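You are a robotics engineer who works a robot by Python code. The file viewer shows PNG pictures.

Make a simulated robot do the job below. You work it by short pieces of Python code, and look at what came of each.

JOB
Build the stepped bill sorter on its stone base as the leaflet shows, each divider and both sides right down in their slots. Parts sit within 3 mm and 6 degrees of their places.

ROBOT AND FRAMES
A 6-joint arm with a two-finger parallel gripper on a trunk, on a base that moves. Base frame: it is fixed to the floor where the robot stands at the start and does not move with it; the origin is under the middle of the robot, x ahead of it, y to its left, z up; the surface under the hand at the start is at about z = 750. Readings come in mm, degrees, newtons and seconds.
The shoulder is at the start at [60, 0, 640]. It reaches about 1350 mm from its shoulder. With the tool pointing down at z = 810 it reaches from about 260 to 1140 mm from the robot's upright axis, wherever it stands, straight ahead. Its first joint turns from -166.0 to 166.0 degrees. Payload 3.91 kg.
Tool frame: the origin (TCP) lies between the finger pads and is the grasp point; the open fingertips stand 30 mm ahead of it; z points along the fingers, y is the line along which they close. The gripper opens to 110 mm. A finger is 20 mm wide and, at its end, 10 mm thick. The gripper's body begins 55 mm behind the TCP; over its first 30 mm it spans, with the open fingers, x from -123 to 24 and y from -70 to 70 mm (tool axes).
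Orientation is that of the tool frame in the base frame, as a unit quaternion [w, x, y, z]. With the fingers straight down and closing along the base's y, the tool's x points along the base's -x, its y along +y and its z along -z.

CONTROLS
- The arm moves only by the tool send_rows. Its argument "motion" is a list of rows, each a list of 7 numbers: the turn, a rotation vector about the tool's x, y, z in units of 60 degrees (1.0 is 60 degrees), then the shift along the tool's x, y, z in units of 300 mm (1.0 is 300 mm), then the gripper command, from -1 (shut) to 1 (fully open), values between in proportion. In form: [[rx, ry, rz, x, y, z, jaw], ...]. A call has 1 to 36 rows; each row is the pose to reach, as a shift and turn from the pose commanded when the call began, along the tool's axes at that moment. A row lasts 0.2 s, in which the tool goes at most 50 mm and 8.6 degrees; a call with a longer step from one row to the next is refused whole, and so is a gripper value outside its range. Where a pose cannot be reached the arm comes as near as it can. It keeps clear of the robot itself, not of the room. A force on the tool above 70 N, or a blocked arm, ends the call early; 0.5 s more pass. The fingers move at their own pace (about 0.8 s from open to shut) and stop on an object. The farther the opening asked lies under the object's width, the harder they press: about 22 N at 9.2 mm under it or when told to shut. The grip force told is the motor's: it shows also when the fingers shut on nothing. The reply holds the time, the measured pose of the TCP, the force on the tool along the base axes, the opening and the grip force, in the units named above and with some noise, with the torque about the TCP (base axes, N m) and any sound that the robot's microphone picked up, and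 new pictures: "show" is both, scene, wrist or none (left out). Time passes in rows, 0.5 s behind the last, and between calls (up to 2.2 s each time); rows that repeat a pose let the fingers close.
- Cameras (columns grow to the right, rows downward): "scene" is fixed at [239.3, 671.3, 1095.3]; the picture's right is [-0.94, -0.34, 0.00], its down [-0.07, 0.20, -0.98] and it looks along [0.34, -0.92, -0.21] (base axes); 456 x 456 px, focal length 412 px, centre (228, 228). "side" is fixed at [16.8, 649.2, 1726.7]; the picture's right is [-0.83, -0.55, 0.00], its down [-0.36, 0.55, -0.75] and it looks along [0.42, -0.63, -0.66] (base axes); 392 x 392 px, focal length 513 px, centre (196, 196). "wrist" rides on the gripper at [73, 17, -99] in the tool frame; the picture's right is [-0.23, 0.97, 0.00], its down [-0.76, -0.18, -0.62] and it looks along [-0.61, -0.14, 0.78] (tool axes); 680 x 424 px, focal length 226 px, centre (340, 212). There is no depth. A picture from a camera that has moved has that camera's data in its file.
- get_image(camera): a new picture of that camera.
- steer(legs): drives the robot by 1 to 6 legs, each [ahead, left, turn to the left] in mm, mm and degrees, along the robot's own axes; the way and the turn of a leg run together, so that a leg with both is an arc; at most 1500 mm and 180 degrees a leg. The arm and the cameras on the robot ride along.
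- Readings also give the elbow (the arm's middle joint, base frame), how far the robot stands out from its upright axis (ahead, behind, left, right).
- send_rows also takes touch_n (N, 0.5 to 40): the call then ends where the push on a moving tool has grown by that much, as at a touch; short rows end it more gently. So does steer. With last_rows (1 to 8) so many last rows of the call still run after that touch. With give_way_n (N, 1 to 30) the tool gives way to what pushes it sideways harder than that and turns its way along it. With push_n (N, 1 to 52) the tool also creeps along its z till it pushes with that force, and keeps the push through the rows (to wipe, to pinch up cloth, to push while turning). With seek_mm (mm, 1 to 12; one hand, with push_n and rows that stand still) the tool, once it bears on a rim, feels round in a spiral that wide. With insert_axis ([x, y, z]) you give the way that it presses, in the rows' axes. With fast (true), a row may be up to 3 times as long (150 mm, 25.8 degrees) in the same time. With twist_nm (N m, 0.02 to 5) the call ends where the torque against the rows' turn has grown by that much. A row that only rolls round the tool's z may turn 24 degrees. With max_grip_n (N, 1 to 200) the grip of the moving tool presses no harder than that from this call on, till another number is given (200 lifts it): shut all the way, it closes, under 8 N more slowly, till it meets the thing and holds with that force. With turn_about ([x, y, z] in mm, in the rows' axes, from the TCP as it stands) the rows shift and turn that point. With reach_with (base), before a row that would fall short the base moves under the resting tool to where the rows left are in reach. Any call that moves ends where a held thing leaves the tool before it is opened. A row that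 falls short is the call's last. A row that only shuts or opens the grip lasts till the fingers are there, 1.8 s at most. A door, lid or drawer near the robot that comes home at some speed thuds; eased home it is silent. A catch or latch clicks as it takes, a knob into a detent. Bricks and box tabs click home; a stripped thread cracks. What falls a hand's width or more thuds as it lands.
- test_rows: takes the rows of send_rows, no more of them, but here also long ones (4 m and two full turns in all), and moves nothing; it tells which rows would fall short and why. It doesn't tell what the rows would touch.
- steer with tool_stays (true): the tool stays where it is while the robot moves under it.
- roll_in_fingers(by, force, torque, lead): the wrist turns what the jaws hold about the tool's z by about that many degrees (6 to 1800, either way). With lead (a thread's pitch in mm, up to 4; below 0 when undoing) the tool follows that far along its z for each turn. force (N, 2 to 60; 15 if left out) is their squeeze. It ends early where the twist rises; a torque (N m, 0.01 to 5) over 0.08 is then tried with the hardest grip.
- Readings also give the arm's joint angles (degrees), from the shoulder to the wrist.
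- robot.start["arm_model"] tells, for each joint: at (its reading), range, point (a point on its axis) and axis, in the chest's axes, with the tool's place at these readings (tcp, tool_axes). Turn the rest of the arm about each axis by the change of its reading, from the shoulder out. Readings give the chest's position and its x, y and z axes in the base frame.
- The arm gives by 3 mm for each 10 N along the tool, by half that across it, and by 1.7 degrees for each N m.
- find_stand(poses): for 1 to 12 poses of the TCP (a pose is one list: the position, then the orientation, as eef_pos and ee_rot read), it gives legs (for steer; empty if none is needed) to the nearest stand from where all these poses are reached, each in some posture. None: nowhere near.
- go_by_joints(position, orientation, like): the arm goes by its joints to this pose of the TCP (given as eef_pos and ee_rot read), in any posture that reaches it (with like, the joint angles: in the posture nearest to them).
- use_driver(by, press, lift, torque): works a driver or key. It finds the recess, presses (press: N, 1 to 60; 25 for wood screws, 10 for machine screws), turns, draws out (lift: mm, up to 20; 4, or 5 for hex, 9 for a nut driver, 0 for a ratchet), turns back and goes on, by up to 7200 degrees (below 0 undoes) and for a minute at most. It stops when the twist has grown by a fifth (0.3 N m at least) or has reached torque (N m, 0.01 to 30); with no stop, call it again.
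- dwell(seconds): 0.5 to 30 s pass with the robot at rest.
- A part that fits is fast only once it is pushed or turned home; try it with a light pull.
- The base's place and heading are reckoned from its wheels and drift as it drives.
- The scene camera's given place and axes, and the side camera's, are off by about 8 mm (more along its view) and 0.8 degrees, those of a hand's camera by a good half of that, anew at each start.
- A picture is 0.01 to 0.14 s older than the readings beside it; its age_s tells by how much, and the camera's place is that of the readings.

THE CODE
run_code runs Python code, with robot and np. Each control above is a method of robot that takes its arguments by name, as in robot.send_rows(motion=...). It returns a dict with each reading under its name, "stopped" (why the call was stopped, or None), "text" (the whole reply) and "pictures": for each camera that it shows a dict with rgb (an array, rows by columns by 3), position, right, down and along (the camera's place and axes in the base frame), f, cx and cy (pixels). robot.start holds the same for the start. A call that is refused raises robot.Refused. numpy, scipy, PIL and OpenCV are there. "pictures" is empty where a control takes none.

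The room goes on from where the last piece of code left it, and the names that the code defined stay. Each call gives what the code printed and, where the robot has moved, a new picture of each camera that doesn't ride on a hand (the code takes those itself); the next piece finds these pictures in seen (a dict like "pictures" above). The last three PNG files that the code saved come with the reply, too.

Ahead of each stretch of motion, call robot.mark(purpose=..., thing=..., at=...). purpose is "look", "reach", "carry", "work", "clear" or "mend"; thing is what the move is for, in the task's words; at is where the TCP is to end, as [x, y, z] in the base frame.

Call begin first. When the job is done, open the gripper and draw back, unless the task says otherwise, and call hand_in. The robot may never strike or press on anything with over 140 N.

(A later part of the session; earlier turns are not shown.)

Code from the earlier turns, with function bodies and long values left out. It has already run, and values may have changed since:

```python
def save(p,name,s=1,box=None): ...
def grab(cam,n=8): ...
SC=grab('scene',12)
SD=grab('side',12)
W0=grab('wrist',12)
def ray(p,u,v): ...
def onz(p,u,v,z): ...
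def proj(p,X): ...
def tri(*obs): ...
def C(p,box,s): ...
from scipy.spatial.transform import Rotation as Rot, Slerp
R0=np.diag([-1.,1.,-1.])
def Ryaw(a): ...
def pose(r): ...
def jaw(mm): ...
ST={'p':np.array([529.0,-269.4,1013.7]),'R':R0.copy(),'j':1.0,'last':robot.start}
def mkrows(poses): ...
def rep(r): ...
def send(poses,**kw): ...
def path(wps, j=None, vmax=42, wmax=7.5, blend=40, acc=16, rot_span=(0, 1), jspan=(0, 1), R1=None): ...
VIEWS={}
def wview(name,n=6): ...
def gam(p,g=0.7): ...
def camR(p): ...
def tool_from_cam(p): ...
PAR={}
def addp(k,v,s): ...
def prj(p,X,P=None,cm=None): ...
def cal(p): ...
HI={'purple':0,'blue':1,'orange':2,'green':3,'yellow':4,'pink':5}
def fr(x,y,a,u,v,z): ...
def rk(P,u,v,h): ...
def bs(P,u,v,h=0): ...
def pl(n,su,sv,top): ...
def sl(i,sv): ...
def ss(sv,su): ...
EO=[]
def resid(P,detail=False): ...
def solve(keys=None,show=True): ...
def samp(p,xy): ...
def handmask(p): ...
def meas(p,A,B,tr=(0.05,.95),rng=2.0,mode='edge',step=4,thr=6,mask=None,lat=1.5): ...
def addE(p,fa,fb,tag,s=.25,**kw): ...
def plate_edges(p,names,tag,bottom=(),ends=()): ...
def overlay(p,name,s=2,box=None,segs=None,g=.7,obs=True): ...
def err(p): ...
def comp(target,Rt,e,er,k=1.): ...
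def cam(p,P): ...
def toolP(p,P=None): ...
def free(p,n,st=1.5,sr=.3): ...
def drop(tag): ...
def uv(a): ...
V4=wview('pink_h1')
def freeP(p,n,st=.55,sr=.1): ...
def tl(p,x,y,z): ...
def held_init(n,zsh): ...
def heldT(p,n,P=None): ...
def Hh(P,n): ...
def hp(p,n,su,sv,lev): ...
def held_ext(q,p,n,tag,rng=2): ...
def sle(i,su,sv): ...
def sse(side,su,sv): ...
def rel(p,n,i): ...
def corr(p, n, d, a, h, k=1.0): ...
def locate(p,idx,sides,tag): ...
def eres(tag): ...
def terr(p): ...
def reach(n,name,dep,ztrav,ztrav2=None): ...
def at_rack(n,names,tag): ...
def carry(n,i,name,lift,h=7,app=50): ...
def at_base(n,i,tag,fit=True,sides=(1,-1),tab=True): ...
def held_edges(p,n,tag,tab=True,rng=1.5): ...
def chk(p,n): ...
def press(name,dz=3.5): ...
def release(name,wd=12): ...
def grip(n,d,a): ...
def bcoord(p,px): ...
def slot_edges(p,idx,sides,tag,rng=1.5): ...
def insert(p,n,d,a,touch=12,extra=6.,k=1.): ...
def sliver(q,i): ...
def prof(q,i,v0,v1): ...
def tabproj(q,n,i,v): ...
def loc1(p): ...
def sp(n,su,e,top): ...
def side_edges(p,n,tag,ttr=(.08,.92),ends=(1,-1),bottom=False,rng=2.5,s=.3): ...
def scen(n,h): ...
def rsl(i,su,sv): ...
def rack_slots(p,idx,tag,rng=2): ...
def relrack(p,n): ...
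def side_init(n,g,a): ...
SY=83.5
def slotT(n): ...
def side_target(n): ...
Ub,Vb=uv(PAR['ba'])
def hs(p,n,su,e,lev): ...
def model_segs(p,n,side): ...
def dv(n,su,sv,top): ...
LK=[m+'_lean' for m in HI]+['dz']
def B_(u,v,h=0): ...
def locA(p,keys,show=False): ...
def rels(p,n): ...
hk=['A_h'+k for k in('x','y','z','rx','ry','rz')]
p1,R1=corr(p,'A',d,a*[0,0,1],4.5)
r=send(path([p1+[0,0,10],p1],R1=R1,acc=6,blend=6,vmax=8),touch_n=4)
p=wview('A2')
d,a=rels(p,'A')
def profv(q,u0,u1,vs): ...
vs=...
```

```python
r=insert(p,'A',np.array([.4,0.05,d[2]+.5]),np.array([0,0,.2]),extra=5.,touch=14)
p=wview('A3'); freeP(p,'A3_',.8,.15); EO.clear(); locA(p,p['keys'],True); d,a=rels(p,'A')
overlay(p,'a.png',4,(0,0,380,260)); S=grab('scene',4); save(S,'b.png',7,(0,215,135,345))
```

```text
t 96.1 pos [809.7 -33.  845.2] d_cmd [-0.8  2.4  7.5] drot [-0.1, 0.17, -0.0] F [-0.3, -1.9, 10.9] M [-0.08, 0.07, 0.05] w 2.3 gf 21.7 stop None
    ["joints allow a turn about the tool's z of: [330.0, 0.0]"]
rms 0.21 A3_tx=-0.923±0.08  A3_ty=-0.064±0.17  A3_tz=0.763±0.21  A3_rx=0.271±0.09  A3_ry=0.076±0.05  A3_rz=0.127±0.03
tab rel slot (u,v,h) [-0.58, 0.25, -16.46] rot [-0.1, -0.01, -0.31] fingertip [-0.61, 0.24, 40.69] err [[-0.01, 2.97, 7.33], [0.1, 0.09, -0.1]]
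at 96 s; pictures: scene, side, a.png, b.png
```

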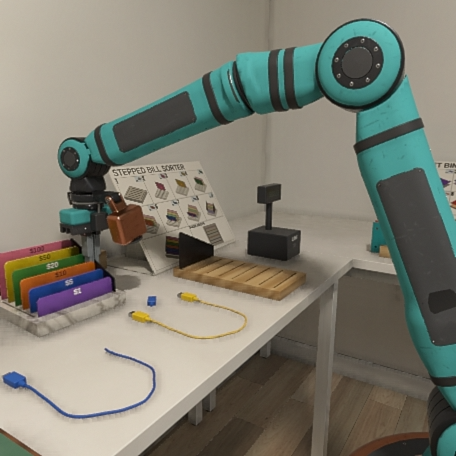

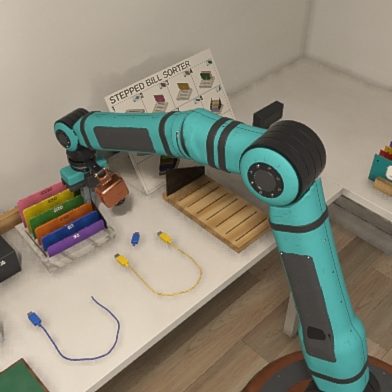

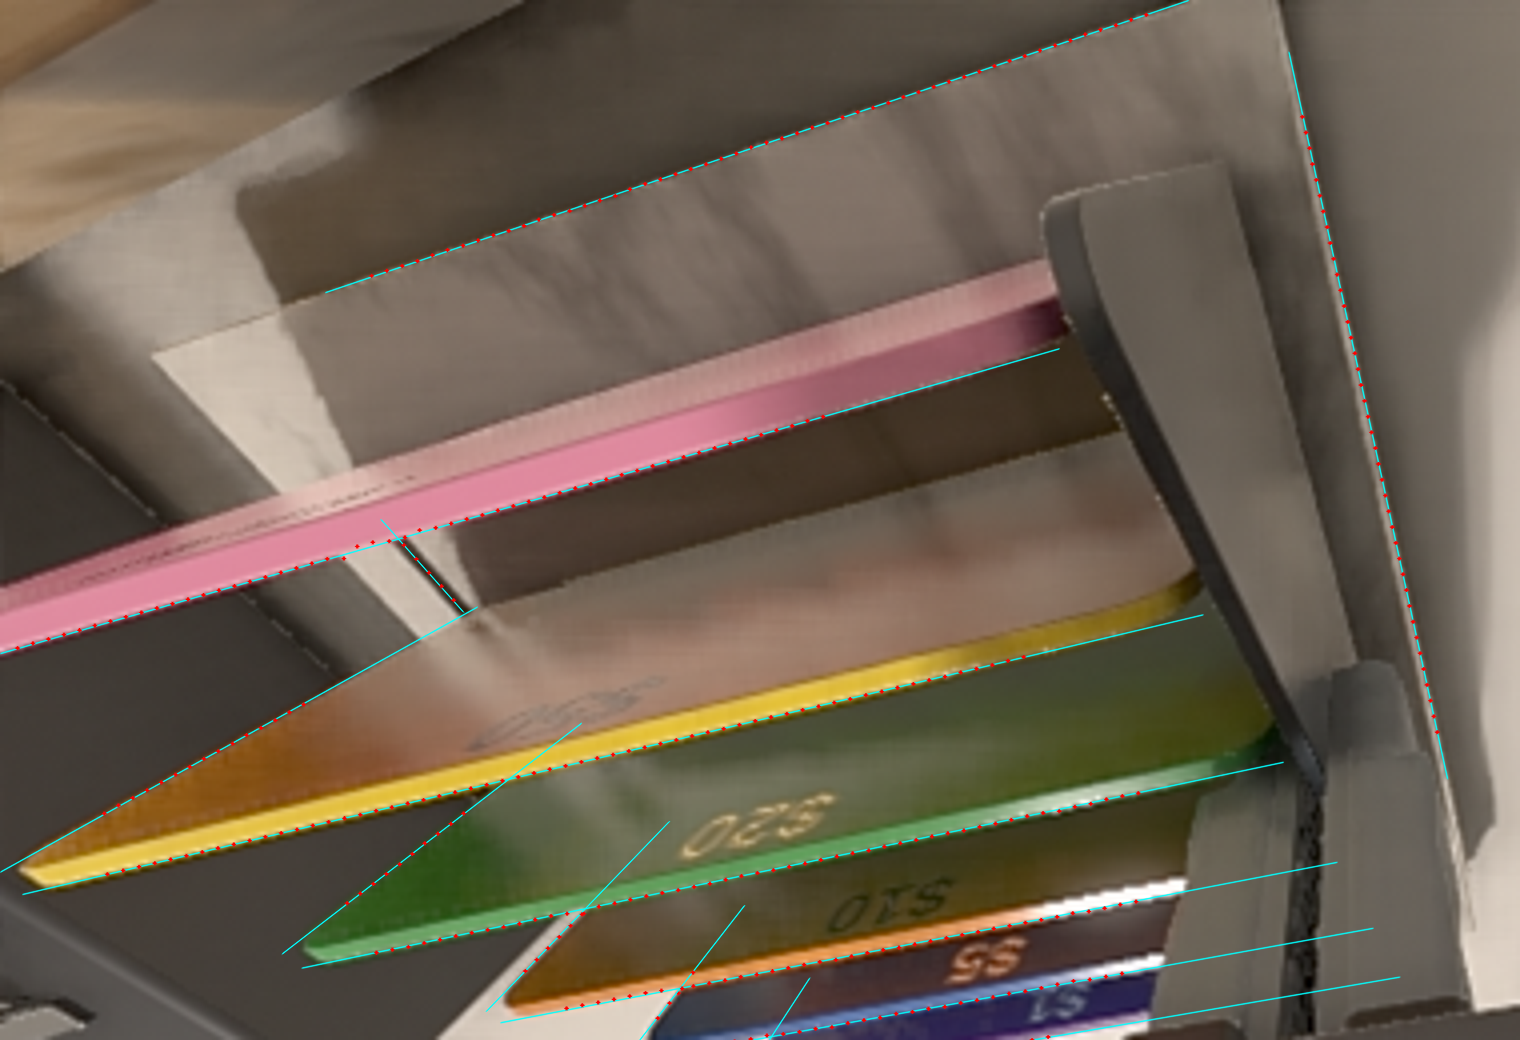

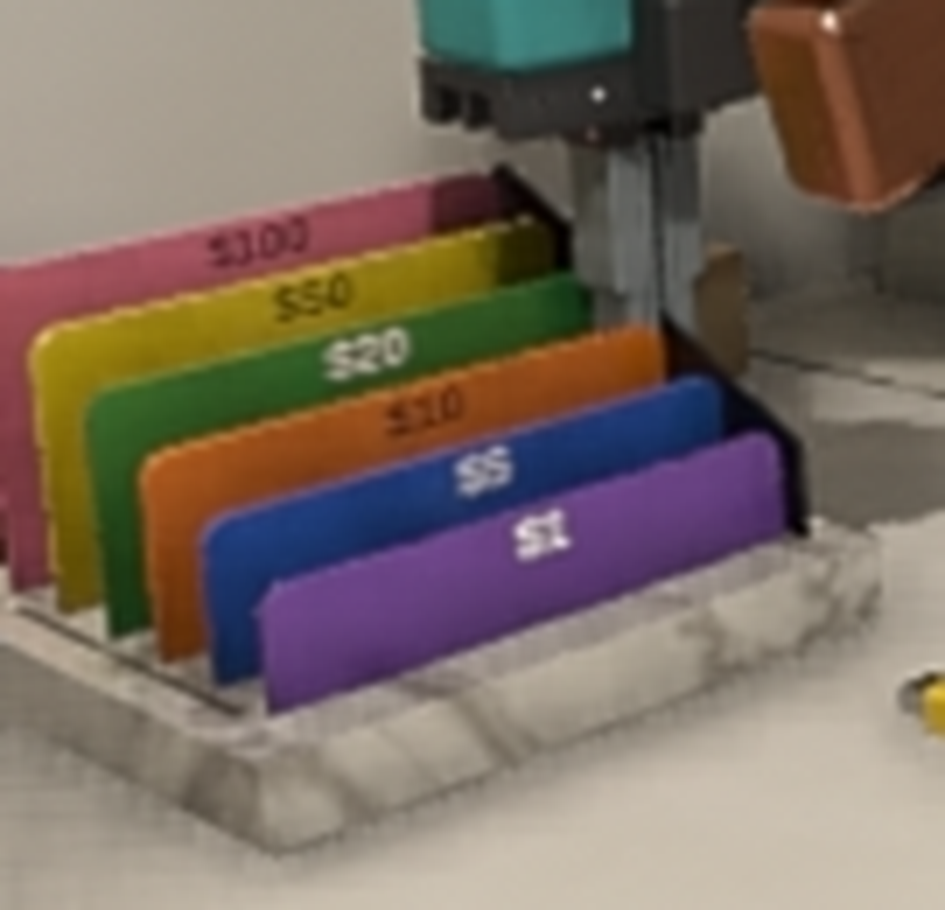

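```python
PAR['Bv']=.6; PAR['Bu']=.2
ER=(np.array([-.3,1.3,.5]),np.array([-.1,-.1,.1]))
r=release('first side'); assert r['grip_width']>8
tg=scen('B',71); p1,R1=comp(tg,Ryaw(90+PAR['ra']),*ER)
p0=ST['p'].copy(); robot.mark(purpose='reach',thing='second side',at=list(tg))
ps=path([[p0[0],p0[1],945],[p1[0],p1[1],945],p1],R1=R1,j=jaw(22),blend=26,rot_span=(.2,.8),jspan=(.35,.7),acc=8,wmax=8)
print([(round(q[0][2]),round(Rot.from_matrix(q[1]@R0.T).as_euler('zxy',degrees=True)[0])) for q in ps])
r=send(ps)
pB=wview('B0'); freeP(pB,'B0_',.7,.12)
for rg in (3,2,1.5):
    EO.clear(); rack_slots(pB,[2,1,0,-1,-2],'r',rg); solve(pB['keys'],show=False)
d,a=relrack(pB,'B')
segs=[(rsl(3,-1,-1)(PAR),rsl(3,1,-1)(PAR))]+[(sp('B',*x)(PAR),sp('B',*y)(PAR)) for x,y in (((-1,-1,0),(-1,-1,1)),((1,1,1),(1,-1,1)),((-1,1,1),(-1,-1,1)))]
overlay(pB,'a.png',2); overlay(pB,'b.png',9,(245,25,385,175),segs=segs)
```

```text
t 97.5 pos [809.9 -33.5 842.3] d_cmd [-0.6  1.9  0.1] drot [-0.21, 0.19, -0.0] F [0.6, 0.3, -0.3] M [0.01, 0.0, 0.01] w 12.2 gf 0.0 stop None
    ["joints allow a turn about the tool's z of: [330.0, 0.0]"]
[(846, 164), (858, 164), (877, 164), (905, 164), (934, 164), (945, 156), (945, 148), (945, 140), (945, 132), (945, 125), (945, 117), (945, 109), (945, 101), (945, 93), (945, 85), (933, 78), (903, 78), (876, 78), (856, 78), (844, 78), (841, 78)]
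t 102.4 pos [ 673.8 -279.9  841.5] d_cmd [1.3 0.9 0.9] drot [0.17, 0.12, -0.06] F [-0.2, -0.7, 0.3] M [-0.01, -0.03, 0.03] w 21.4 gf 0.0 stop None
    ["joints allow a turn about the tool's z of: [270.0, -70.0]"]
tool rel rack slot [0.6, -0.56, 70.56] [0.2, -0.03, -0.22] err [[0.4, 0.93, 0.06], [0.09, -0.18, -0.12]]
at 102 s; pictures: scene, side, a.png, b.png
```

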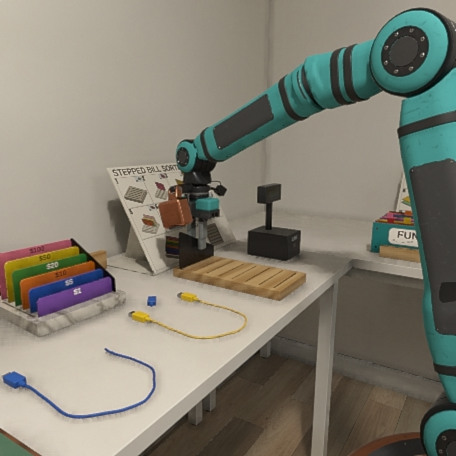

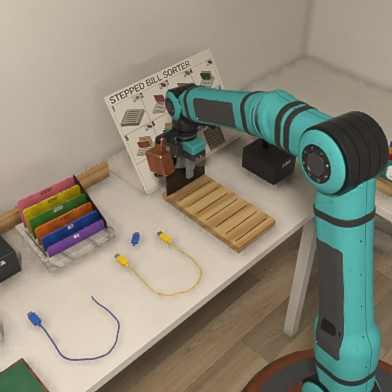

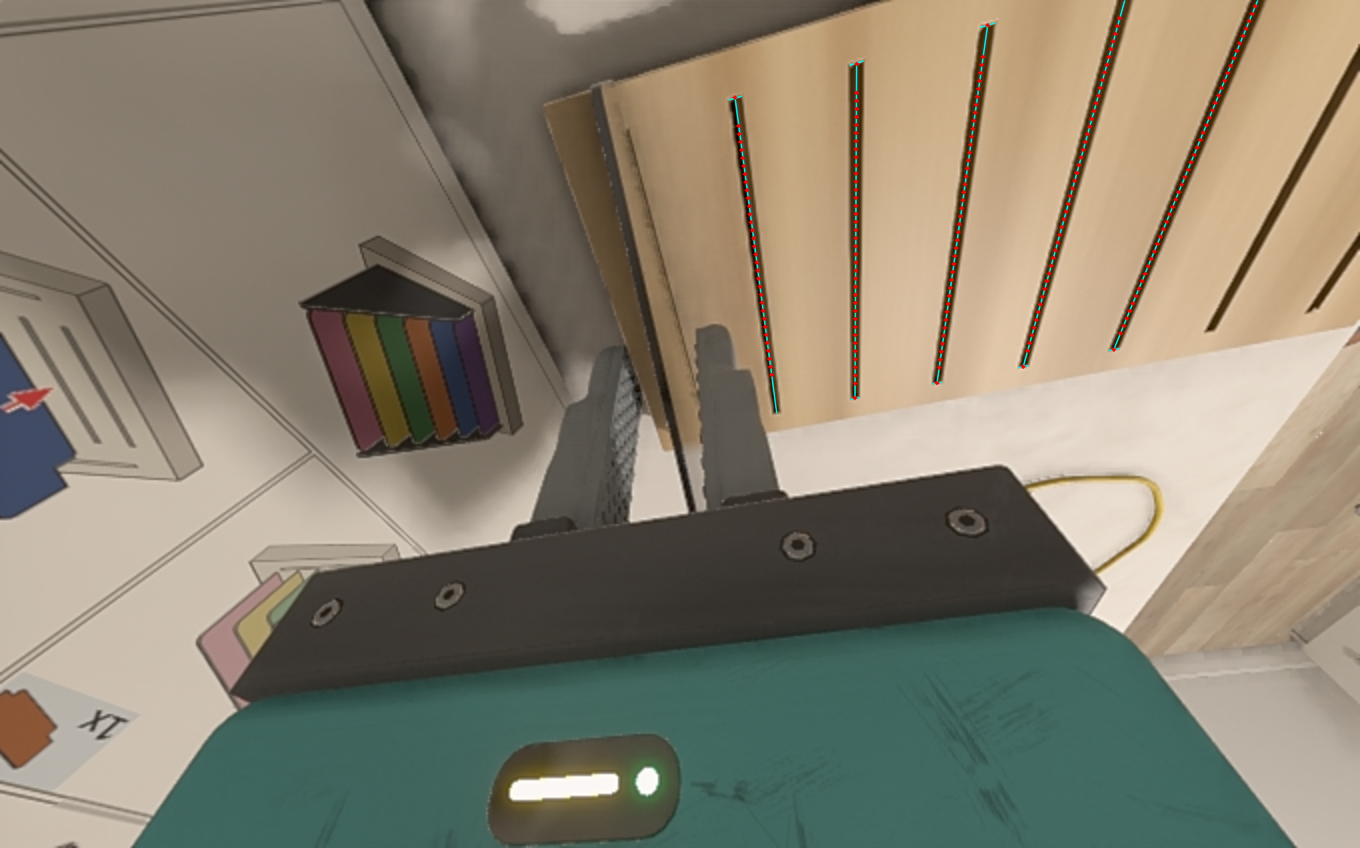

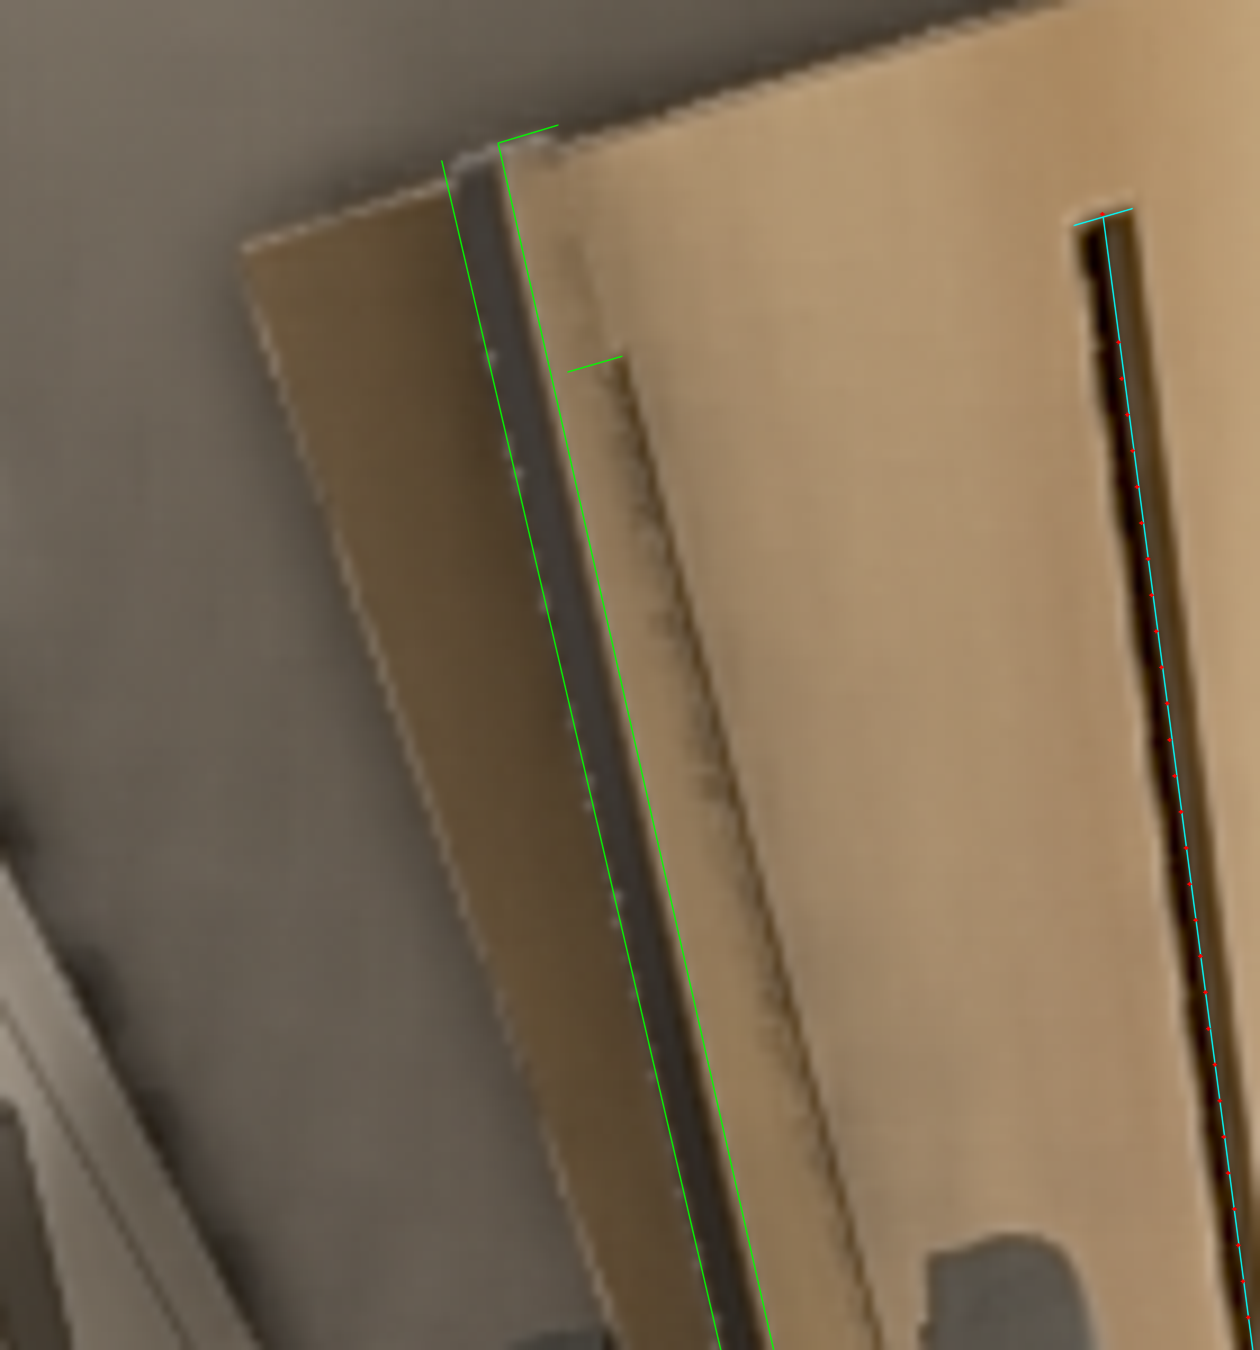

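```python
PAR['Bv']=1.0; PAR['Bu']=.4
U,Vv=uv(PAR['ra']); p1=ST['p']-U*.5+Vv*.3; R1=Rot.from_euler('z',.1,degrees=True).as_matrix()@ST['R']
r=send([(p1,R1,jaw(13)),(p1,R1,-1)]); assert 1.5<r['grip_width']<4
g=wview('B_grip'); freeP(g,'Bg_',.7,.12)
for rg in (3,1.5):
    EO.clear(); rack_slots(g,[2,1,0,-1,-2],'r',rg); solve(g['keys'],show=False)
d,a=relrack(g,'B'); side_init('B',g,a)
Rb=Rot.from_euler('z',PAR['ba'],degrees=True).as_matrix(); tob=lambda X:Rb.T@(X-bs(PAR,0,0))+[0,0,PAR['bz']]
X,e=tri(C(cal(W0),(550,170),8)(742,738),(cal(VIEWS['A1']),135/2,433/2)); print('paper',tob(X),e)
print('wall',tob(onz(cal(V4),140,0,750)),tob(onz(cal(V4),287,240,750)),tob(onz(cal(SC),110,257,750)),tob(onz(cal(SD),108,158,750)))
tg,Rt=side_target('B'); print(tg,Rot.from_matrix(Rt@R0.T).as_euler('zxy',degrees=True))
EB=(np.array([0,2.2,1.]),np.array([0.08,0.12,.1]))
p1,R1=comp(tg+[0,0,45]+Vb*5,Rt,*EB); p0=ST['p'].copy()
ps=path([p0+[0,0,145],p1+[0,0,100]+Vb*10,p1],R1=R1,blend=[45,24],rot_span=(.2,.76),acc=11,wmax=8)
for q in ps: print(tob(q[0]),round(Rot.from_matrix(q[1]@R0.T).as_euler('zxy',degrees=True)[0],1))
print(robot.test_rows(motion=mkrows(ps))['text'])
```

```text
t 103.3 pos [ 672.5 -279.   840.1] d_cmd [ 0.4  1.4 -0.5] drot [0.24, 0.03, -0.16] F [0.8, -0.4, 0.7] M [-0.03, -0.03, 0.02] w 2.1 gf 22.1 stop None
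    ["joints allow a turn about the tool's z of: [270.0, -70.0]"]
tool rel rack slot [-0.1, -0.0, 70.22] [0.23, -0.0, -0.19] err [[0.26, 1.23, -0.28], [0.13, -0.15, -0.2]]
[0.23, -0.13, 70.22]
paper [  5.4 145.6 851.9] [12.633292676292024, 12.633292676292166]
wall [ 204.8 -135.9  750. ] [191.9 160.7 750. ] [ 214.9 -293.9  750. ] [ 216.4 -269.6  750. ]
[857.4 127.6 844. ] [-16.2   0.   -0.2]
[ -65.  -359.8  846. ] 77.7
[ -65.  -359.8  862.3] 77.7
[ -65.  -359.8  889.5] 77.7
[ -65.  -359.8  927.5] 77.7
[ -64.2 -354.4  966.4] 77.7
[ -60.5 -328.8  984.5] 71.9
[ -56.  -297.   985.9] 63.9
[ -51.4 -265.1  986.1] 56.0
[ -46.8 -233.2  986.3] 48.0
[ -42.2 -201.3  986.4] 40.0
[ -37.6 -169.4  986.6] 32.1
[ -33.  -137.5  986.8] 24.1
[ -28.5 -105.6  986.9] 16.2
[-23.9 -73.7 987.1] 8.2
[-19.3 -41.8 987.3] 0.3
[-14.7  -9.9 987.5] -7.7
[-10.1  22.  987.6] -15.6
[ -4.9  58.5 987.8] -16.3
[  0.4  93.6 974.4] -16.3
[  0.6  91.3 936.7] -16.3
[  0.6  88.6 909.7] -16.3
[  0.6  86.9 893.4] -16.3
[  0.6  86.4 888. ] -16.3
every row is in reach
at 103 s; pictures: scene, side
```

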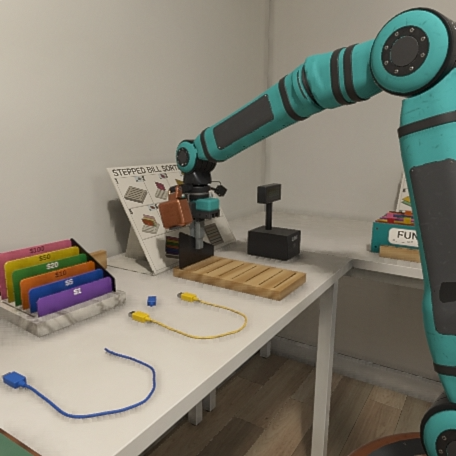

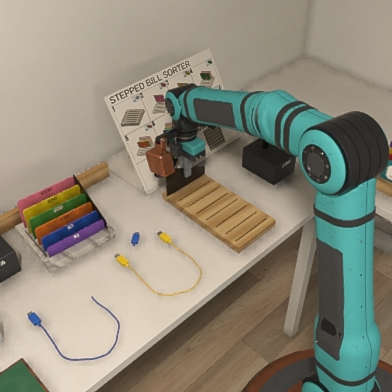

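```python
robot.mark(purpose='carry',thing='second side',at=list(tg))
ps=path([p0+[0,0,145],p1+[0,0,115]+Vb*14,p1],R1=R1,blend=[45,42],rot_span=(.19,.73),acc=8,wmax=8,vmax=34)
print([tob(q[0]).round().tolist() for q in ps[-9:]])
r=send(ps)
p=wview('B1'); freeP(p,'B1_',.8,.15); err(p)
SB=grab('scene',6); SB['kind']='sc'; DB=grab('side',6); DB['kind']='sd'
save(gam(p),'a.png',2); overlay(p,'b.png',6,(220,0,420,200),segs=model_segs(p,'B',1),obs=False); overlay(DB,'c.png',9,(0,165,125,280),segs=model_segs(p,'B',1),obs=False)
```

```text
[[-13.0, 6.0, 999.0], [-8.0, 38.0, 1001.0], [-4.0, 71.0, 1001.0], [0.0, 95.0, 981.0], [1.0, 94.0, 948.0], [1.0, 91.0, 922.0], [1.0, 88.0, 903.0], [1.0, 87.0, 892.0], [1.0, 86.0, 888.0]]
t 109.7 pos [857.9 132.6 888.6] d_cmd [-0.9  2.4  0.6] drot [0.13, 0.01, -0.07] F [-0.9, -0.7, -0.5] M [0.01, -0.03, 0.04] w 2.1 gf 21.3 stop None
    ["joints allow a turn about the tool's z of: [140.0, -190.0]"]
tool [857.07, 133.03, 888.99] yaw/tilt [-16.25, -0.08, -0.29] err [-1.7, 2.81, 0.97] [-0.02, 0.07, 0.0]
at 110 s; pictures: scene, side, a.png, b.png, c.png
```

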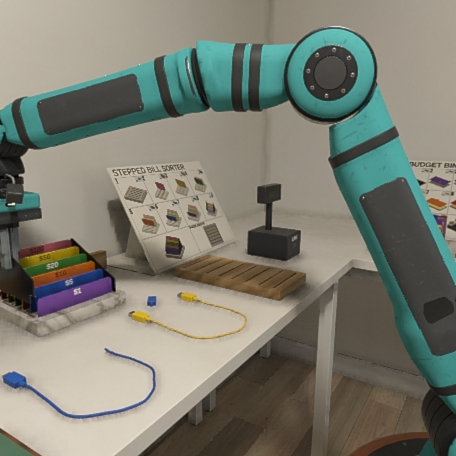

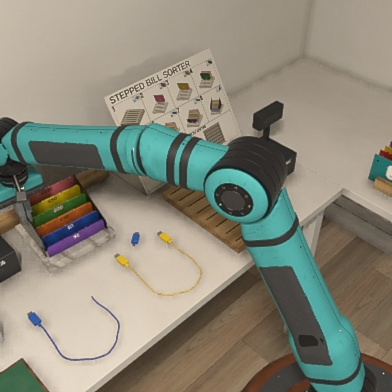

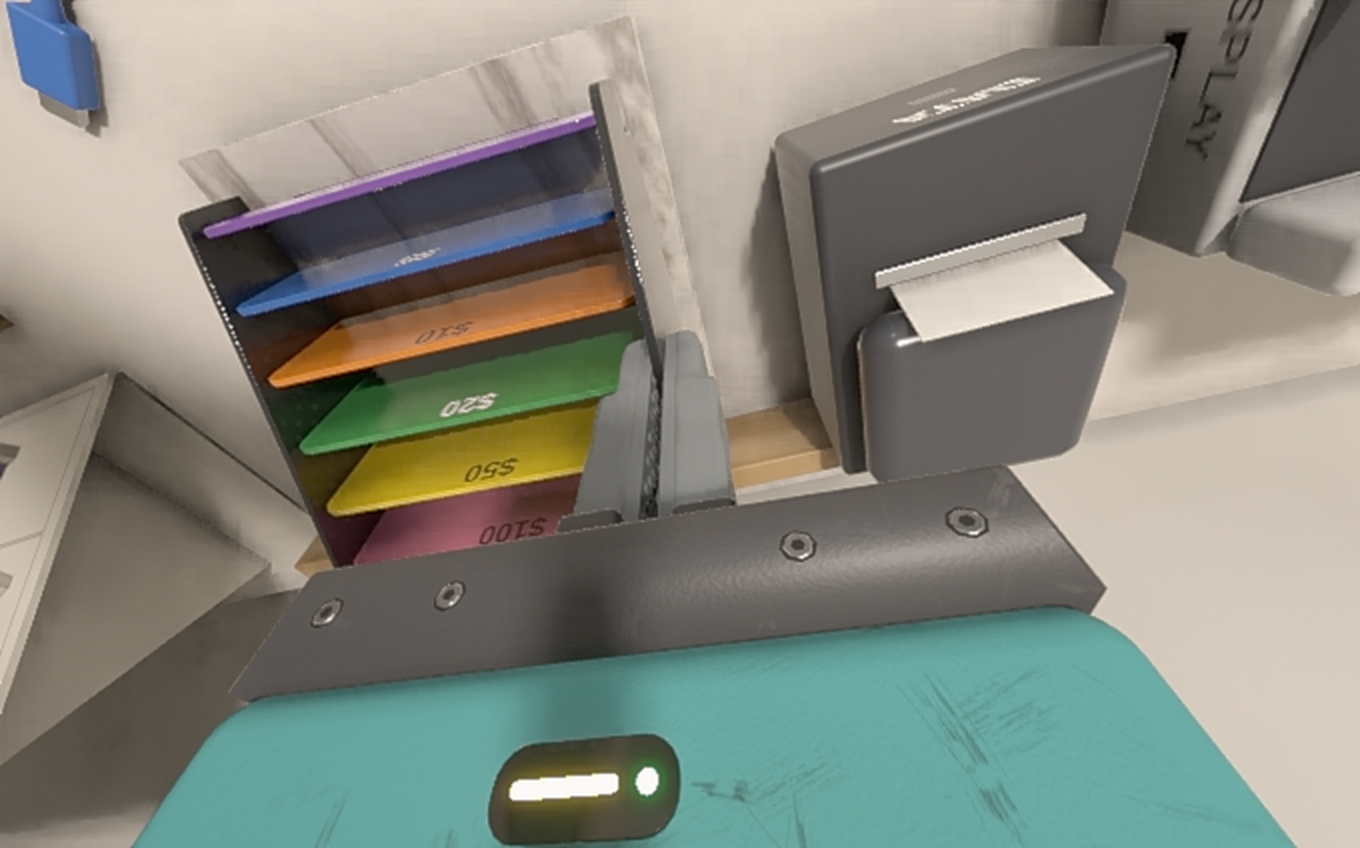

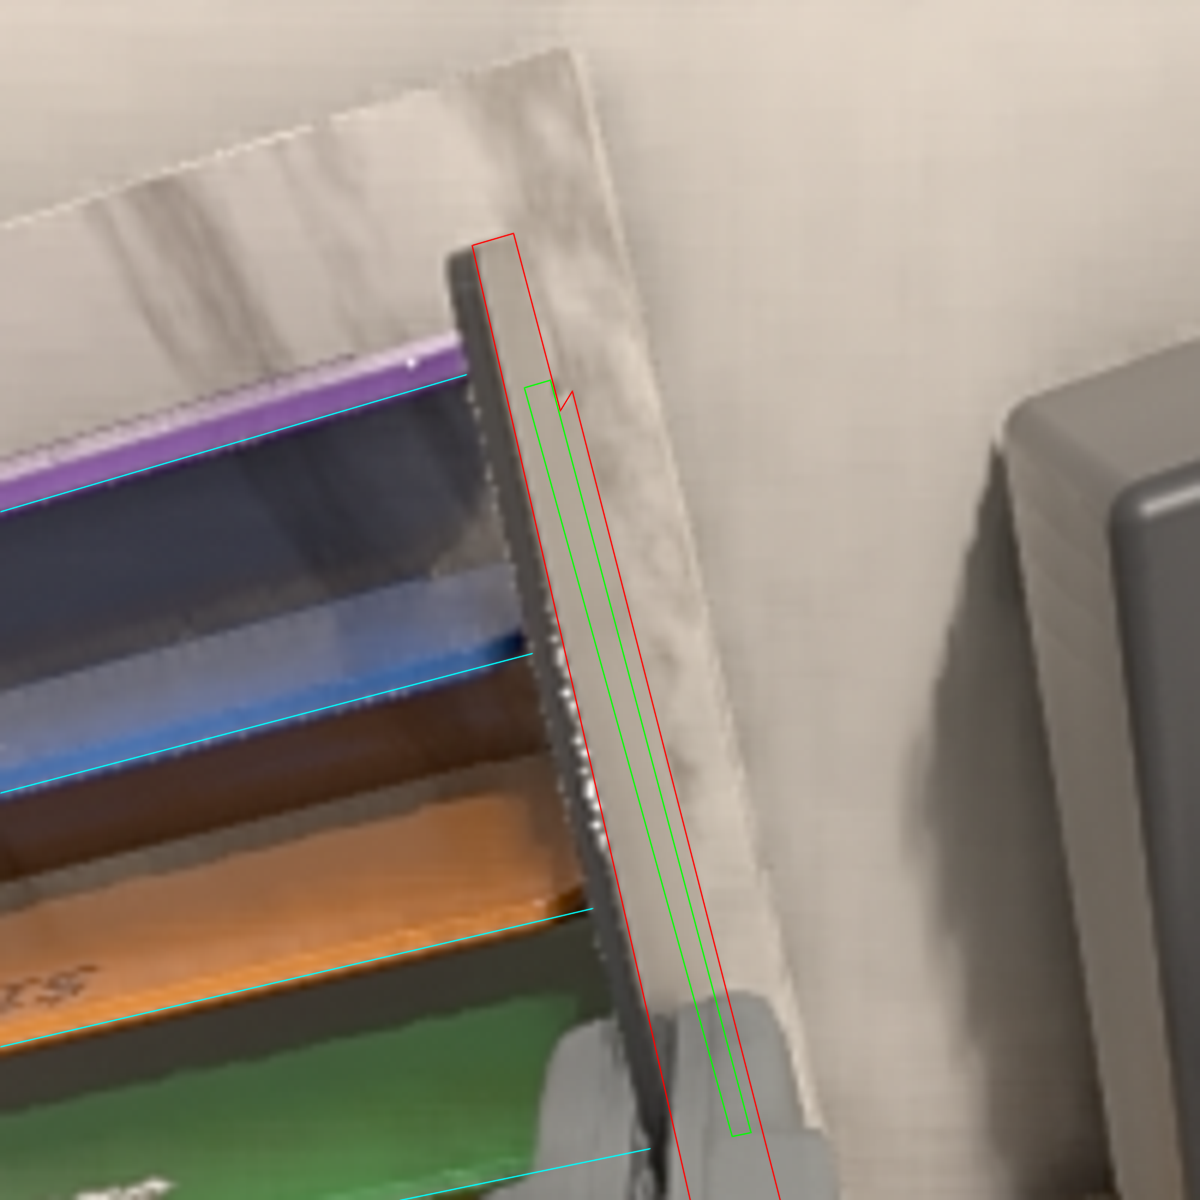

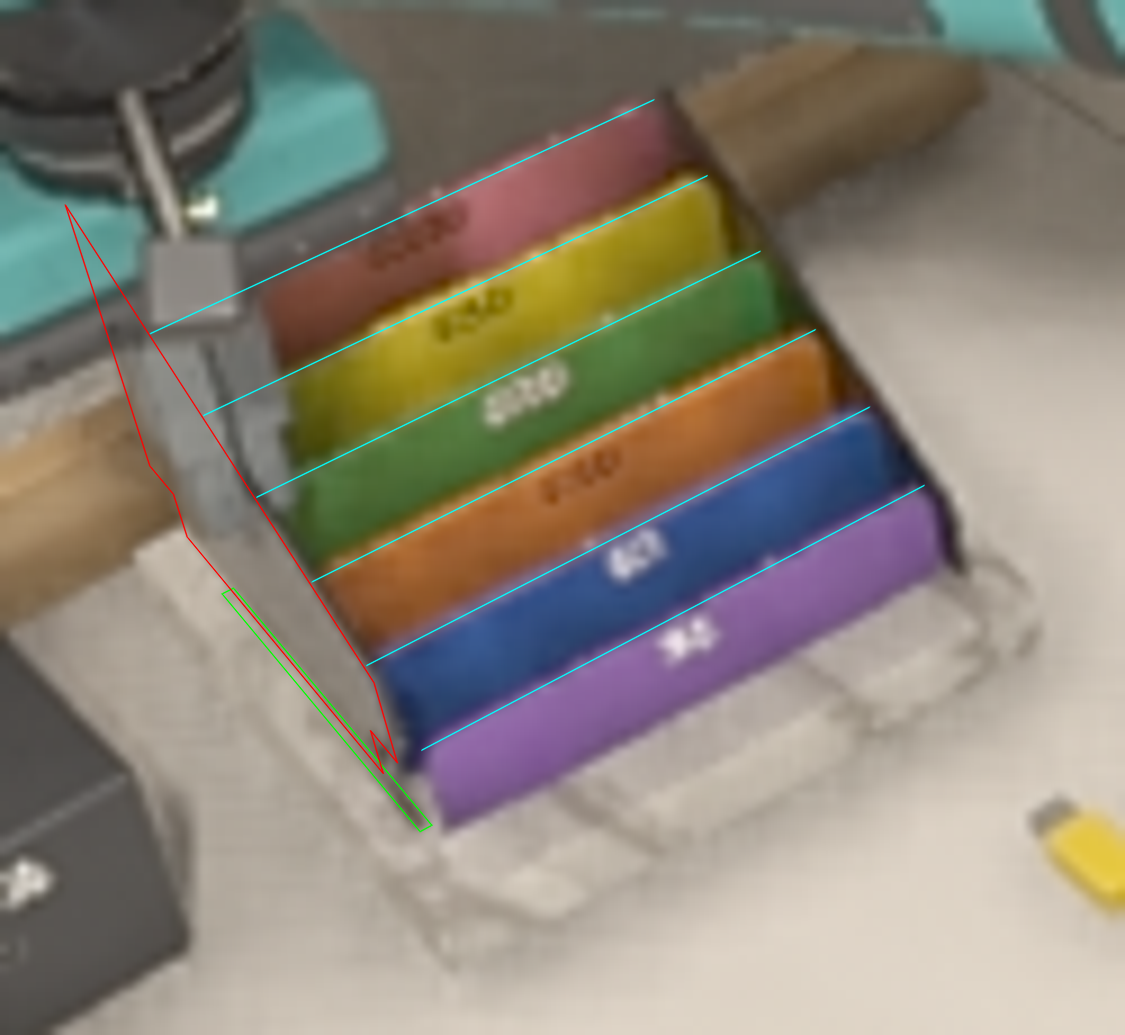

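```python
def addBright(p,fa,fb,tag,s,**kw):
    if 'neg' not in p:
        q=dict(p); q['rgbf']=255-p['rgbf']; q.pop('spl',None); p['neg']=q
    px=meas(p['neg'],fa(PAR),fb(PAR),mode='dark',**kw)
    if len(px): EO.append((p,fa,fb,px,s*max(1,np.sqrt(len(px)/4)),tag))
for nm in ('A1','A2'):
    EO.clear(); addBright(VIEWS[nm],B_(85,-96.7,-12),B_(-40,-96.7,-12),'t',.2,rng=2,thr=6); print(nm,np.median(resid(PAR)*EO[0][4]))
def locB(p,keys,show=False):
    for rg in (3,2,1.3):
        drop('b')
        addBright(p,B_(-91.7,60),B_(-91.7,-80),'b',.25,rng=rg,thr=8)
        addBright(p,B_(-88,96.7,-12),B_(30,96.7,-12),'b',.25,rng=max(rg,2),thr=8)
        for m in ('purple','blue','orange','green','yellow'): addE(p,dv(m,1,1,1),dv(m,1,-1,1),'b',tr=(.12,.92),rng=rg,s=.4)
        for m in ('blue','orange','green','yellow'): addE(p,dv(m,-1,-1,0),dv(m,-1,-1,1),'b',tr=(.45,.85),rng=rg,s=.6)
        solve(keys,show=show and rg==1.3)
EO.clear(); locB(p,p['keys'],True); eres('b'); rels(p,'B')
hk=['B_h'+k for k in('x','y','z','rx','ry','rz')]
for it in range(2):
    drop('h')
    for su in (1,-1): addE(p,hs(p,'B',su,-1,'top'),hs(p,'B',su,1,'top'),'h',tr=(.03,.35) if su<0 else (.02,.06),rng=2,thr=15,s=.3,step=3)
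    addE(p,hs(p,'B',-1,-1,'tab'),hs(p,'B',-1,1,'tab'),'h',tr=(.03,.75),rng=1.5,thr=5,s=.2)
    addE(p,hs(p,'B',-1,-1,'sh'),hs(p,'B',-1,-1,'top'),'h',tr=(.2,.8),rng=2,thr=5,s=.2,step=1.5,lat=1)
    solve(hk,show=it==1)
eres('h'); d,a=rels(p,'B')
overlay(p,'a.png',4.5,(60,0,400,270))
```

```text
A1 0.016691703956972732
A2 0.12680478607240978
rms 0.49 B1_tx=0.023±0.23  B1_ty=-0.072±0.27  B1_tz=-0.289±0.29  B1_rx=0.042±0.12  B1_ry=-0.116±0.10  B1_rz=-0.021±0.06
[-0.0, 0.28, 0.57, 0.66, 0.31, 0.28, -0.01, -0.05, 0.04, 0.09, -0.22, 0.04, -0.38, -0.47, -0.2, 0.12, -0.15, 0.16, 0.04, 0.16, 0.01, 0.26, 0.26, 0.28, 0.11, 0.29, 0.27, 0.06, -0.05, -0.2, -0.28, -0.26, -0.12, -0.34]
[-0.63, -0.62, -0.64, -0.73, -0.84, -0.95, 0.01, 1.62, 1.04, 0.19, -0.09, 0.22, -0.67, -0.57, -0.54, -0.59, -0.8, -0.67, -0.52, -0.51, 0.93, 0.61, 1.3, 1.49, 0.78, 1.65, 0.71, 1.26, 1.38, 1.46, 0.69]
[0.32, 0.23, -0.1, 0.06, 0.19, 0.3, 0.26, 0.3, 0.28, 0.41, 0.36, 0.24, 0.32, 0.26, 0.19, 0.23, 0.41, 0.3, -0.29, -0.01, -0.37, -0.23, 0.36, 0.29, 0.36, 0.29, 0.41, 0.41, 0.41, 0.45, 0.33, 0.15, 0.44, 0.44, 0.46, 0.29, 0.15, 0.14, 0.44, 0.4, 0.26]
[-0.5, -0.5, -0.34, -0.38, -0.32, -0.49, -0.29, -0.44, -0.48, -0.36, -0.23, -0.25, -0.33, -0.26, -0.33, -0.28, -0.32, -0.24, -0.19, -0.25, -0.25, -0.18, -0.23, -0.2, -0.22, -0.16, -0.17, -0.27, -0.2, -0.23, -0.15, -0.17, -0.22, -0.04, 0.02, -0.01, 0.08, -0.12, -0.19]
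[-0.06, -0.13, -0.1, -0.11, -0.12, -0.12, -0.11, -0.06, -0.07, -0.05, -0.01, -0.05, -0.03, -0.02, -0.05, -0.03, -0.02, 0.04, 0.01, 0.04, 0.07, 0.04, 0.07, 0.1, 0.1, 0.09, 0.11, 0.02, -0.05, -0.03, 0.03, -0.02, 0.01, 0.02, 0.01, 0.01, -0.02, 0.08]
[-0.17, -0.18, -0.08, 0.0, 0.03, 0.01, 0.08, 0.16, 0.12, 0.08, 0.09, 0.08, 0.11, 0.07, 0.02, 0.07, 0.02, 0.1, 0.18, 0.2, 0.19, 0.15, 0.2, 0.25, 0.19, 0.15, 0.11, -0.01, -0.01, 0.09, 0.15, 0.16, 0.14]
[-0.09, -0.09, -0.13, -0.05, -0.05, -0.12, 0.05, 0.01, 0.0, 0.05, -0.01, 0.09, 0.03, 0.02, 0.15, 0.1, 0.0, 0.14, 0.16, 0.09, 0.0, 0.18, 0.1, -0.1, 0.09, 0.15, 0.08, 0.02]
[-0.34, -0.26, -0.28, -0.21]
[-0.09, -0.21, -0.19, -0.23, -0.17]
[-0.42, -0.35, -0.25, -0.24, -0.13, -0.16]
[0.09, 0.05, 0.04, 0.04, 0.06, 0.03, 0.06]
tab rel slot (u,v,h) [-1.5, 5.04, 27.71] rot [-0.01, -0.17, -0.12] fingertip [-1.6, 5.11, 84.4] err [[-1.68, 2.74, 0.68], [0.03, -0.05, -0.02]]
rms 0.7 B_hx=0.239±0.07  B_hy=-0.107±0.07  B_hz=69.838±0.39  B_hrx=-0.076±0.10  B_hry=0.168±0.13  B_hrz=0.041±0.08
[-0.83, -0.77, -0.8, -1.06, -0.25]
[0.1, 0.16, 0.15, 0.11, 0.16, 0.18, 0.14, 0.13, 0.15, 0.15, 0.15, 0.14, 0.15, 0.15, 0.18, 0.19, 1.27, 0.8, 1.59, 1.48, 1.58, 1.68, 1.33, 1.54, 1.24, 1.64, 1.56, 1.26, 1.76, 1.45, 0.6, 0.21, 0.28, 0.18, 0.13, 0.19]
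[-1.94, 0.17, -0.05, 0.23, -0.24, -0.03, -0.44, -0.31, 0.25, -0.58, 0.15, 0.06, -0.09, -0.15, -0.04, 0.03, 0.41, -0.08, 0.13]
[-0.03, 0.03]
tab rel slot (u,v,h) [-1.48, 5.1, 27.6] rot [0.15, -0.24, -0.22] fingertip [-1.6, 5.11, 84.4] err [[-1.68, 2.74, 0.68], [0.03, -0.05, -0.02]]
at 110 s; pictures: a.png
```

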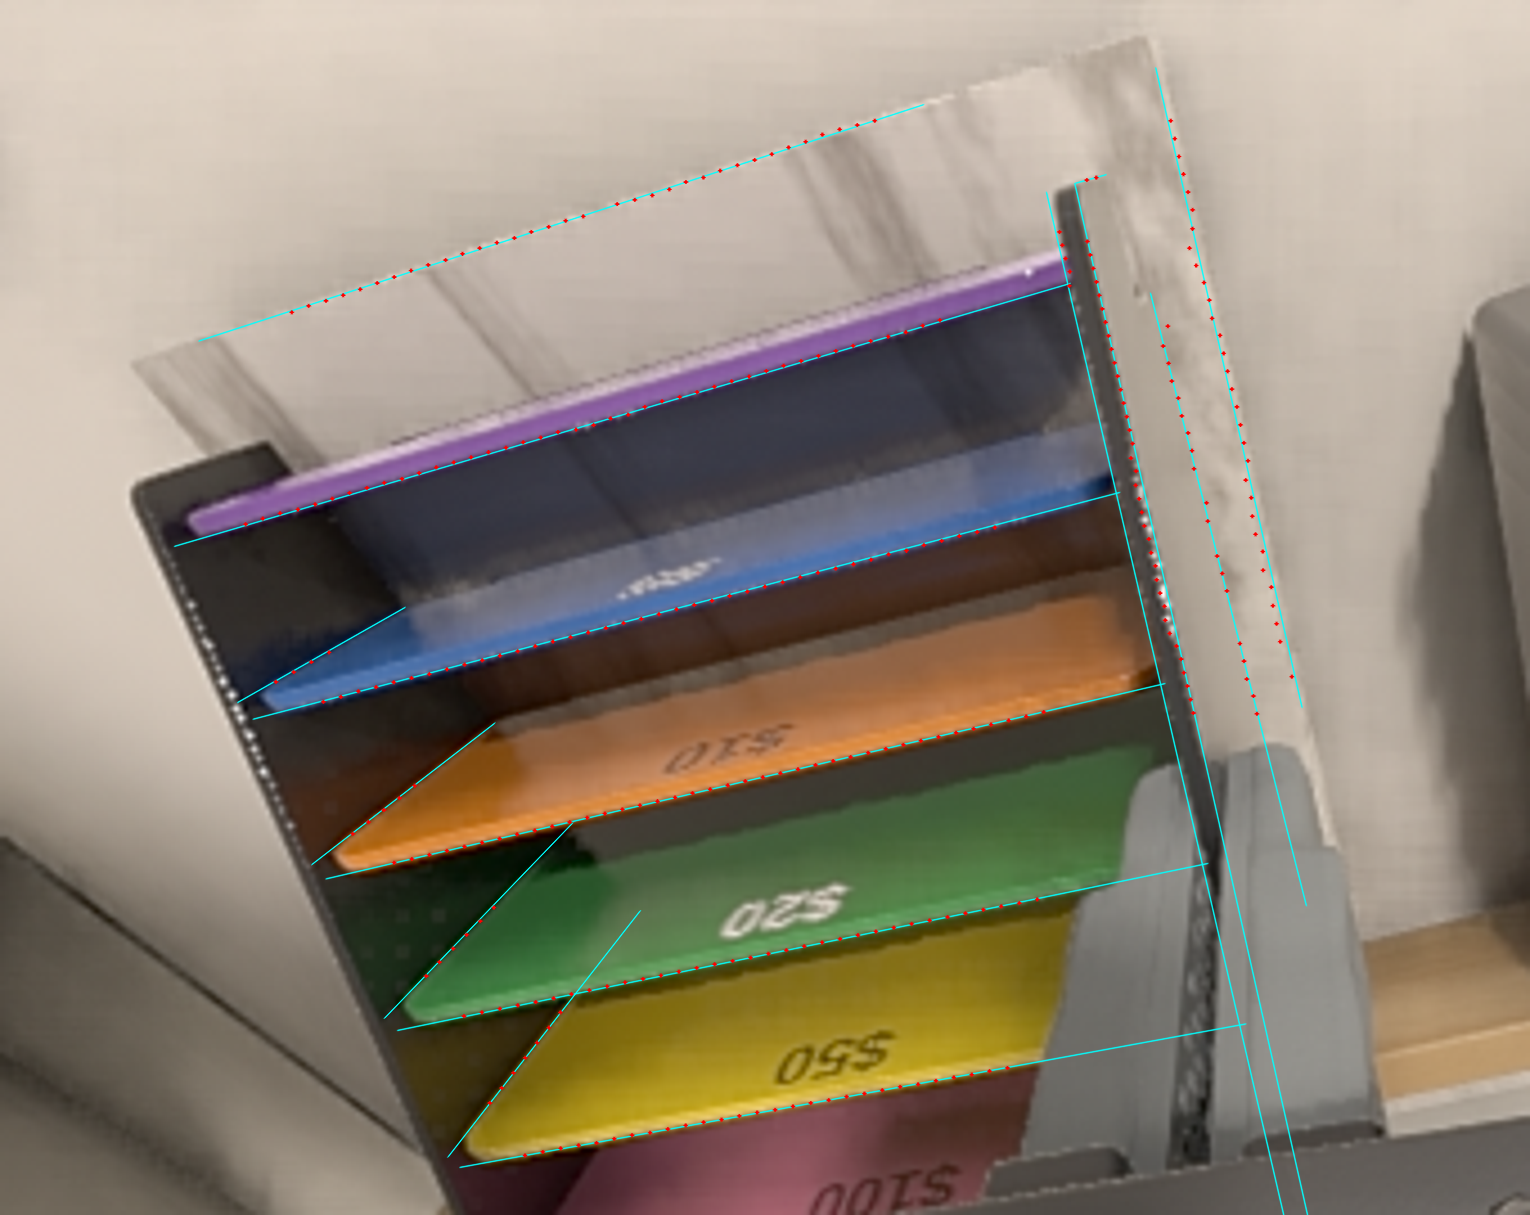

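```python
PAR.update(B_hy=-.07,B_hrx=-.08,B_hrz=-.03); d,a=rels(p,'B')
p1,R1=corr(p,'B',d,a*[0,0,.5],5.)
r=send(path([p1+[0,0,12],p1],R1=R1,acc=6,blend=5,vmax=8),touch_n=4)
assert not r['stopped']
p=wview('B2'); freeP(p,'B2_',.8,.15); EO.clear(); locB(p,p['keys'],True); d,a=rels(p,'B')
save(p,'b.png',9,(255,0,385,185))
overlay(p,'c.png',16,(285,30,365,110),segs=model_segs(p,'B',1),obs=False,g=1)
vs=np.arange(83,88.1,.4); print(vs)
for u in (-50,-30,-10,10):
    o,R=heldT(p,'B'); X=o+R@np.array([-PAR['pt']/2,u,-PAR['td']])
    print(u,profv(p,u-9,u+9,vs).round(0),bcoord(p,prj(p,X))[0].round(2).tolist())
vs=np.arange(95.4,100,.3); print(vs)
for u in (-80,-60,-20,20): print(u,profv(p,u-9,u+9,vs).round(0))
```

```text
tab rel slot (u,v,h) [-1.48, 5.14, 27.6] rot [0.15, -0.24, -0.15] fingertip [-1.6, 5.11, 84.4] err [[-1.68, 2.74, 0.68], [0.03, -0.05, -0.02]]
t 111.4 pos [858.5 126.6 865.5] d_cmd [-0.3  1.7  0.1] drot [0.02, 0.02, -0.03] F [0.6, -0.2, -1.1] M [0.03, 0.0, 0.0] w 2.1 gf 22.5 stop None
    ["joints allow a turn about the tool's z of: [140.0, -190.0]"]
rms 0.3 B2_tx=-0.673±0.17  B2_ty=-1.921±0.25  B2_tz=-0.490±0.27  B2_rx=-0.238±0.14  B2_ry=-0.025±0.09  B2_rz=0.033±0.05
tab rel slot (u,v,h) [0.68, -0.67, 5.13] rot [0.04, -0.22, -0.16] fingertip [0.58, -0.59, 61.94] err [[-1.14, 2.06, 0.81], [-0.08, 0.0, -0.11]]
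[83.  83.4 83.8 84.2 84.6 85.  85.4 85.8 86.2 86.6 87.  87.4 87.8]
-50 [122. 124. 107.  68.  40.  52.  91. 120. 125. 122. 121. 124. 127.] [-48.62, 84.07, 0.0]
-30 [132. 132. 111.  71.  44.  53.  90. 124. 135. 133. 132. 134. 136.] [-28.07, 84.0, 0.0]
-10 [119. 114.  91.  58.  40.  53.  84. 109. 117. 115. 114. 115. 118.] [-7.51, 83.94, 0.0]
10 [133. 124.  97.  65.  55.  77. 115. 143. 150. 146. 142. 141. 141.] [13.07, 83.87, 0.0]
[95.4 95.7 96.  96.3 96.6 96.9 97.2 97.5 97.8 98.1 98.4 98.7 99.  99.3 99.6 99.9]
-80 [158. 157. 155. 152. 154. 165. 179. 183. 172. 159. 154. 156. 158. 160. 161. 162.]
-60 [169. 170. 171. 172. 176. 180. 181. 173. 160. 149. 145. 147. 150. 151. 153. 153.]
-20 [159. 159. 161. 164. 168. 171. 171. 164. 154. 146. 142. 143. 145. 147. 147. 147.]
20 [157. 158. 158. 158. 157. 155. 153. 149. 146. 143. 142. 142. 143. 144. 144. 145.]
at 111 s; pictures: scene, side, b.png, c.png
```

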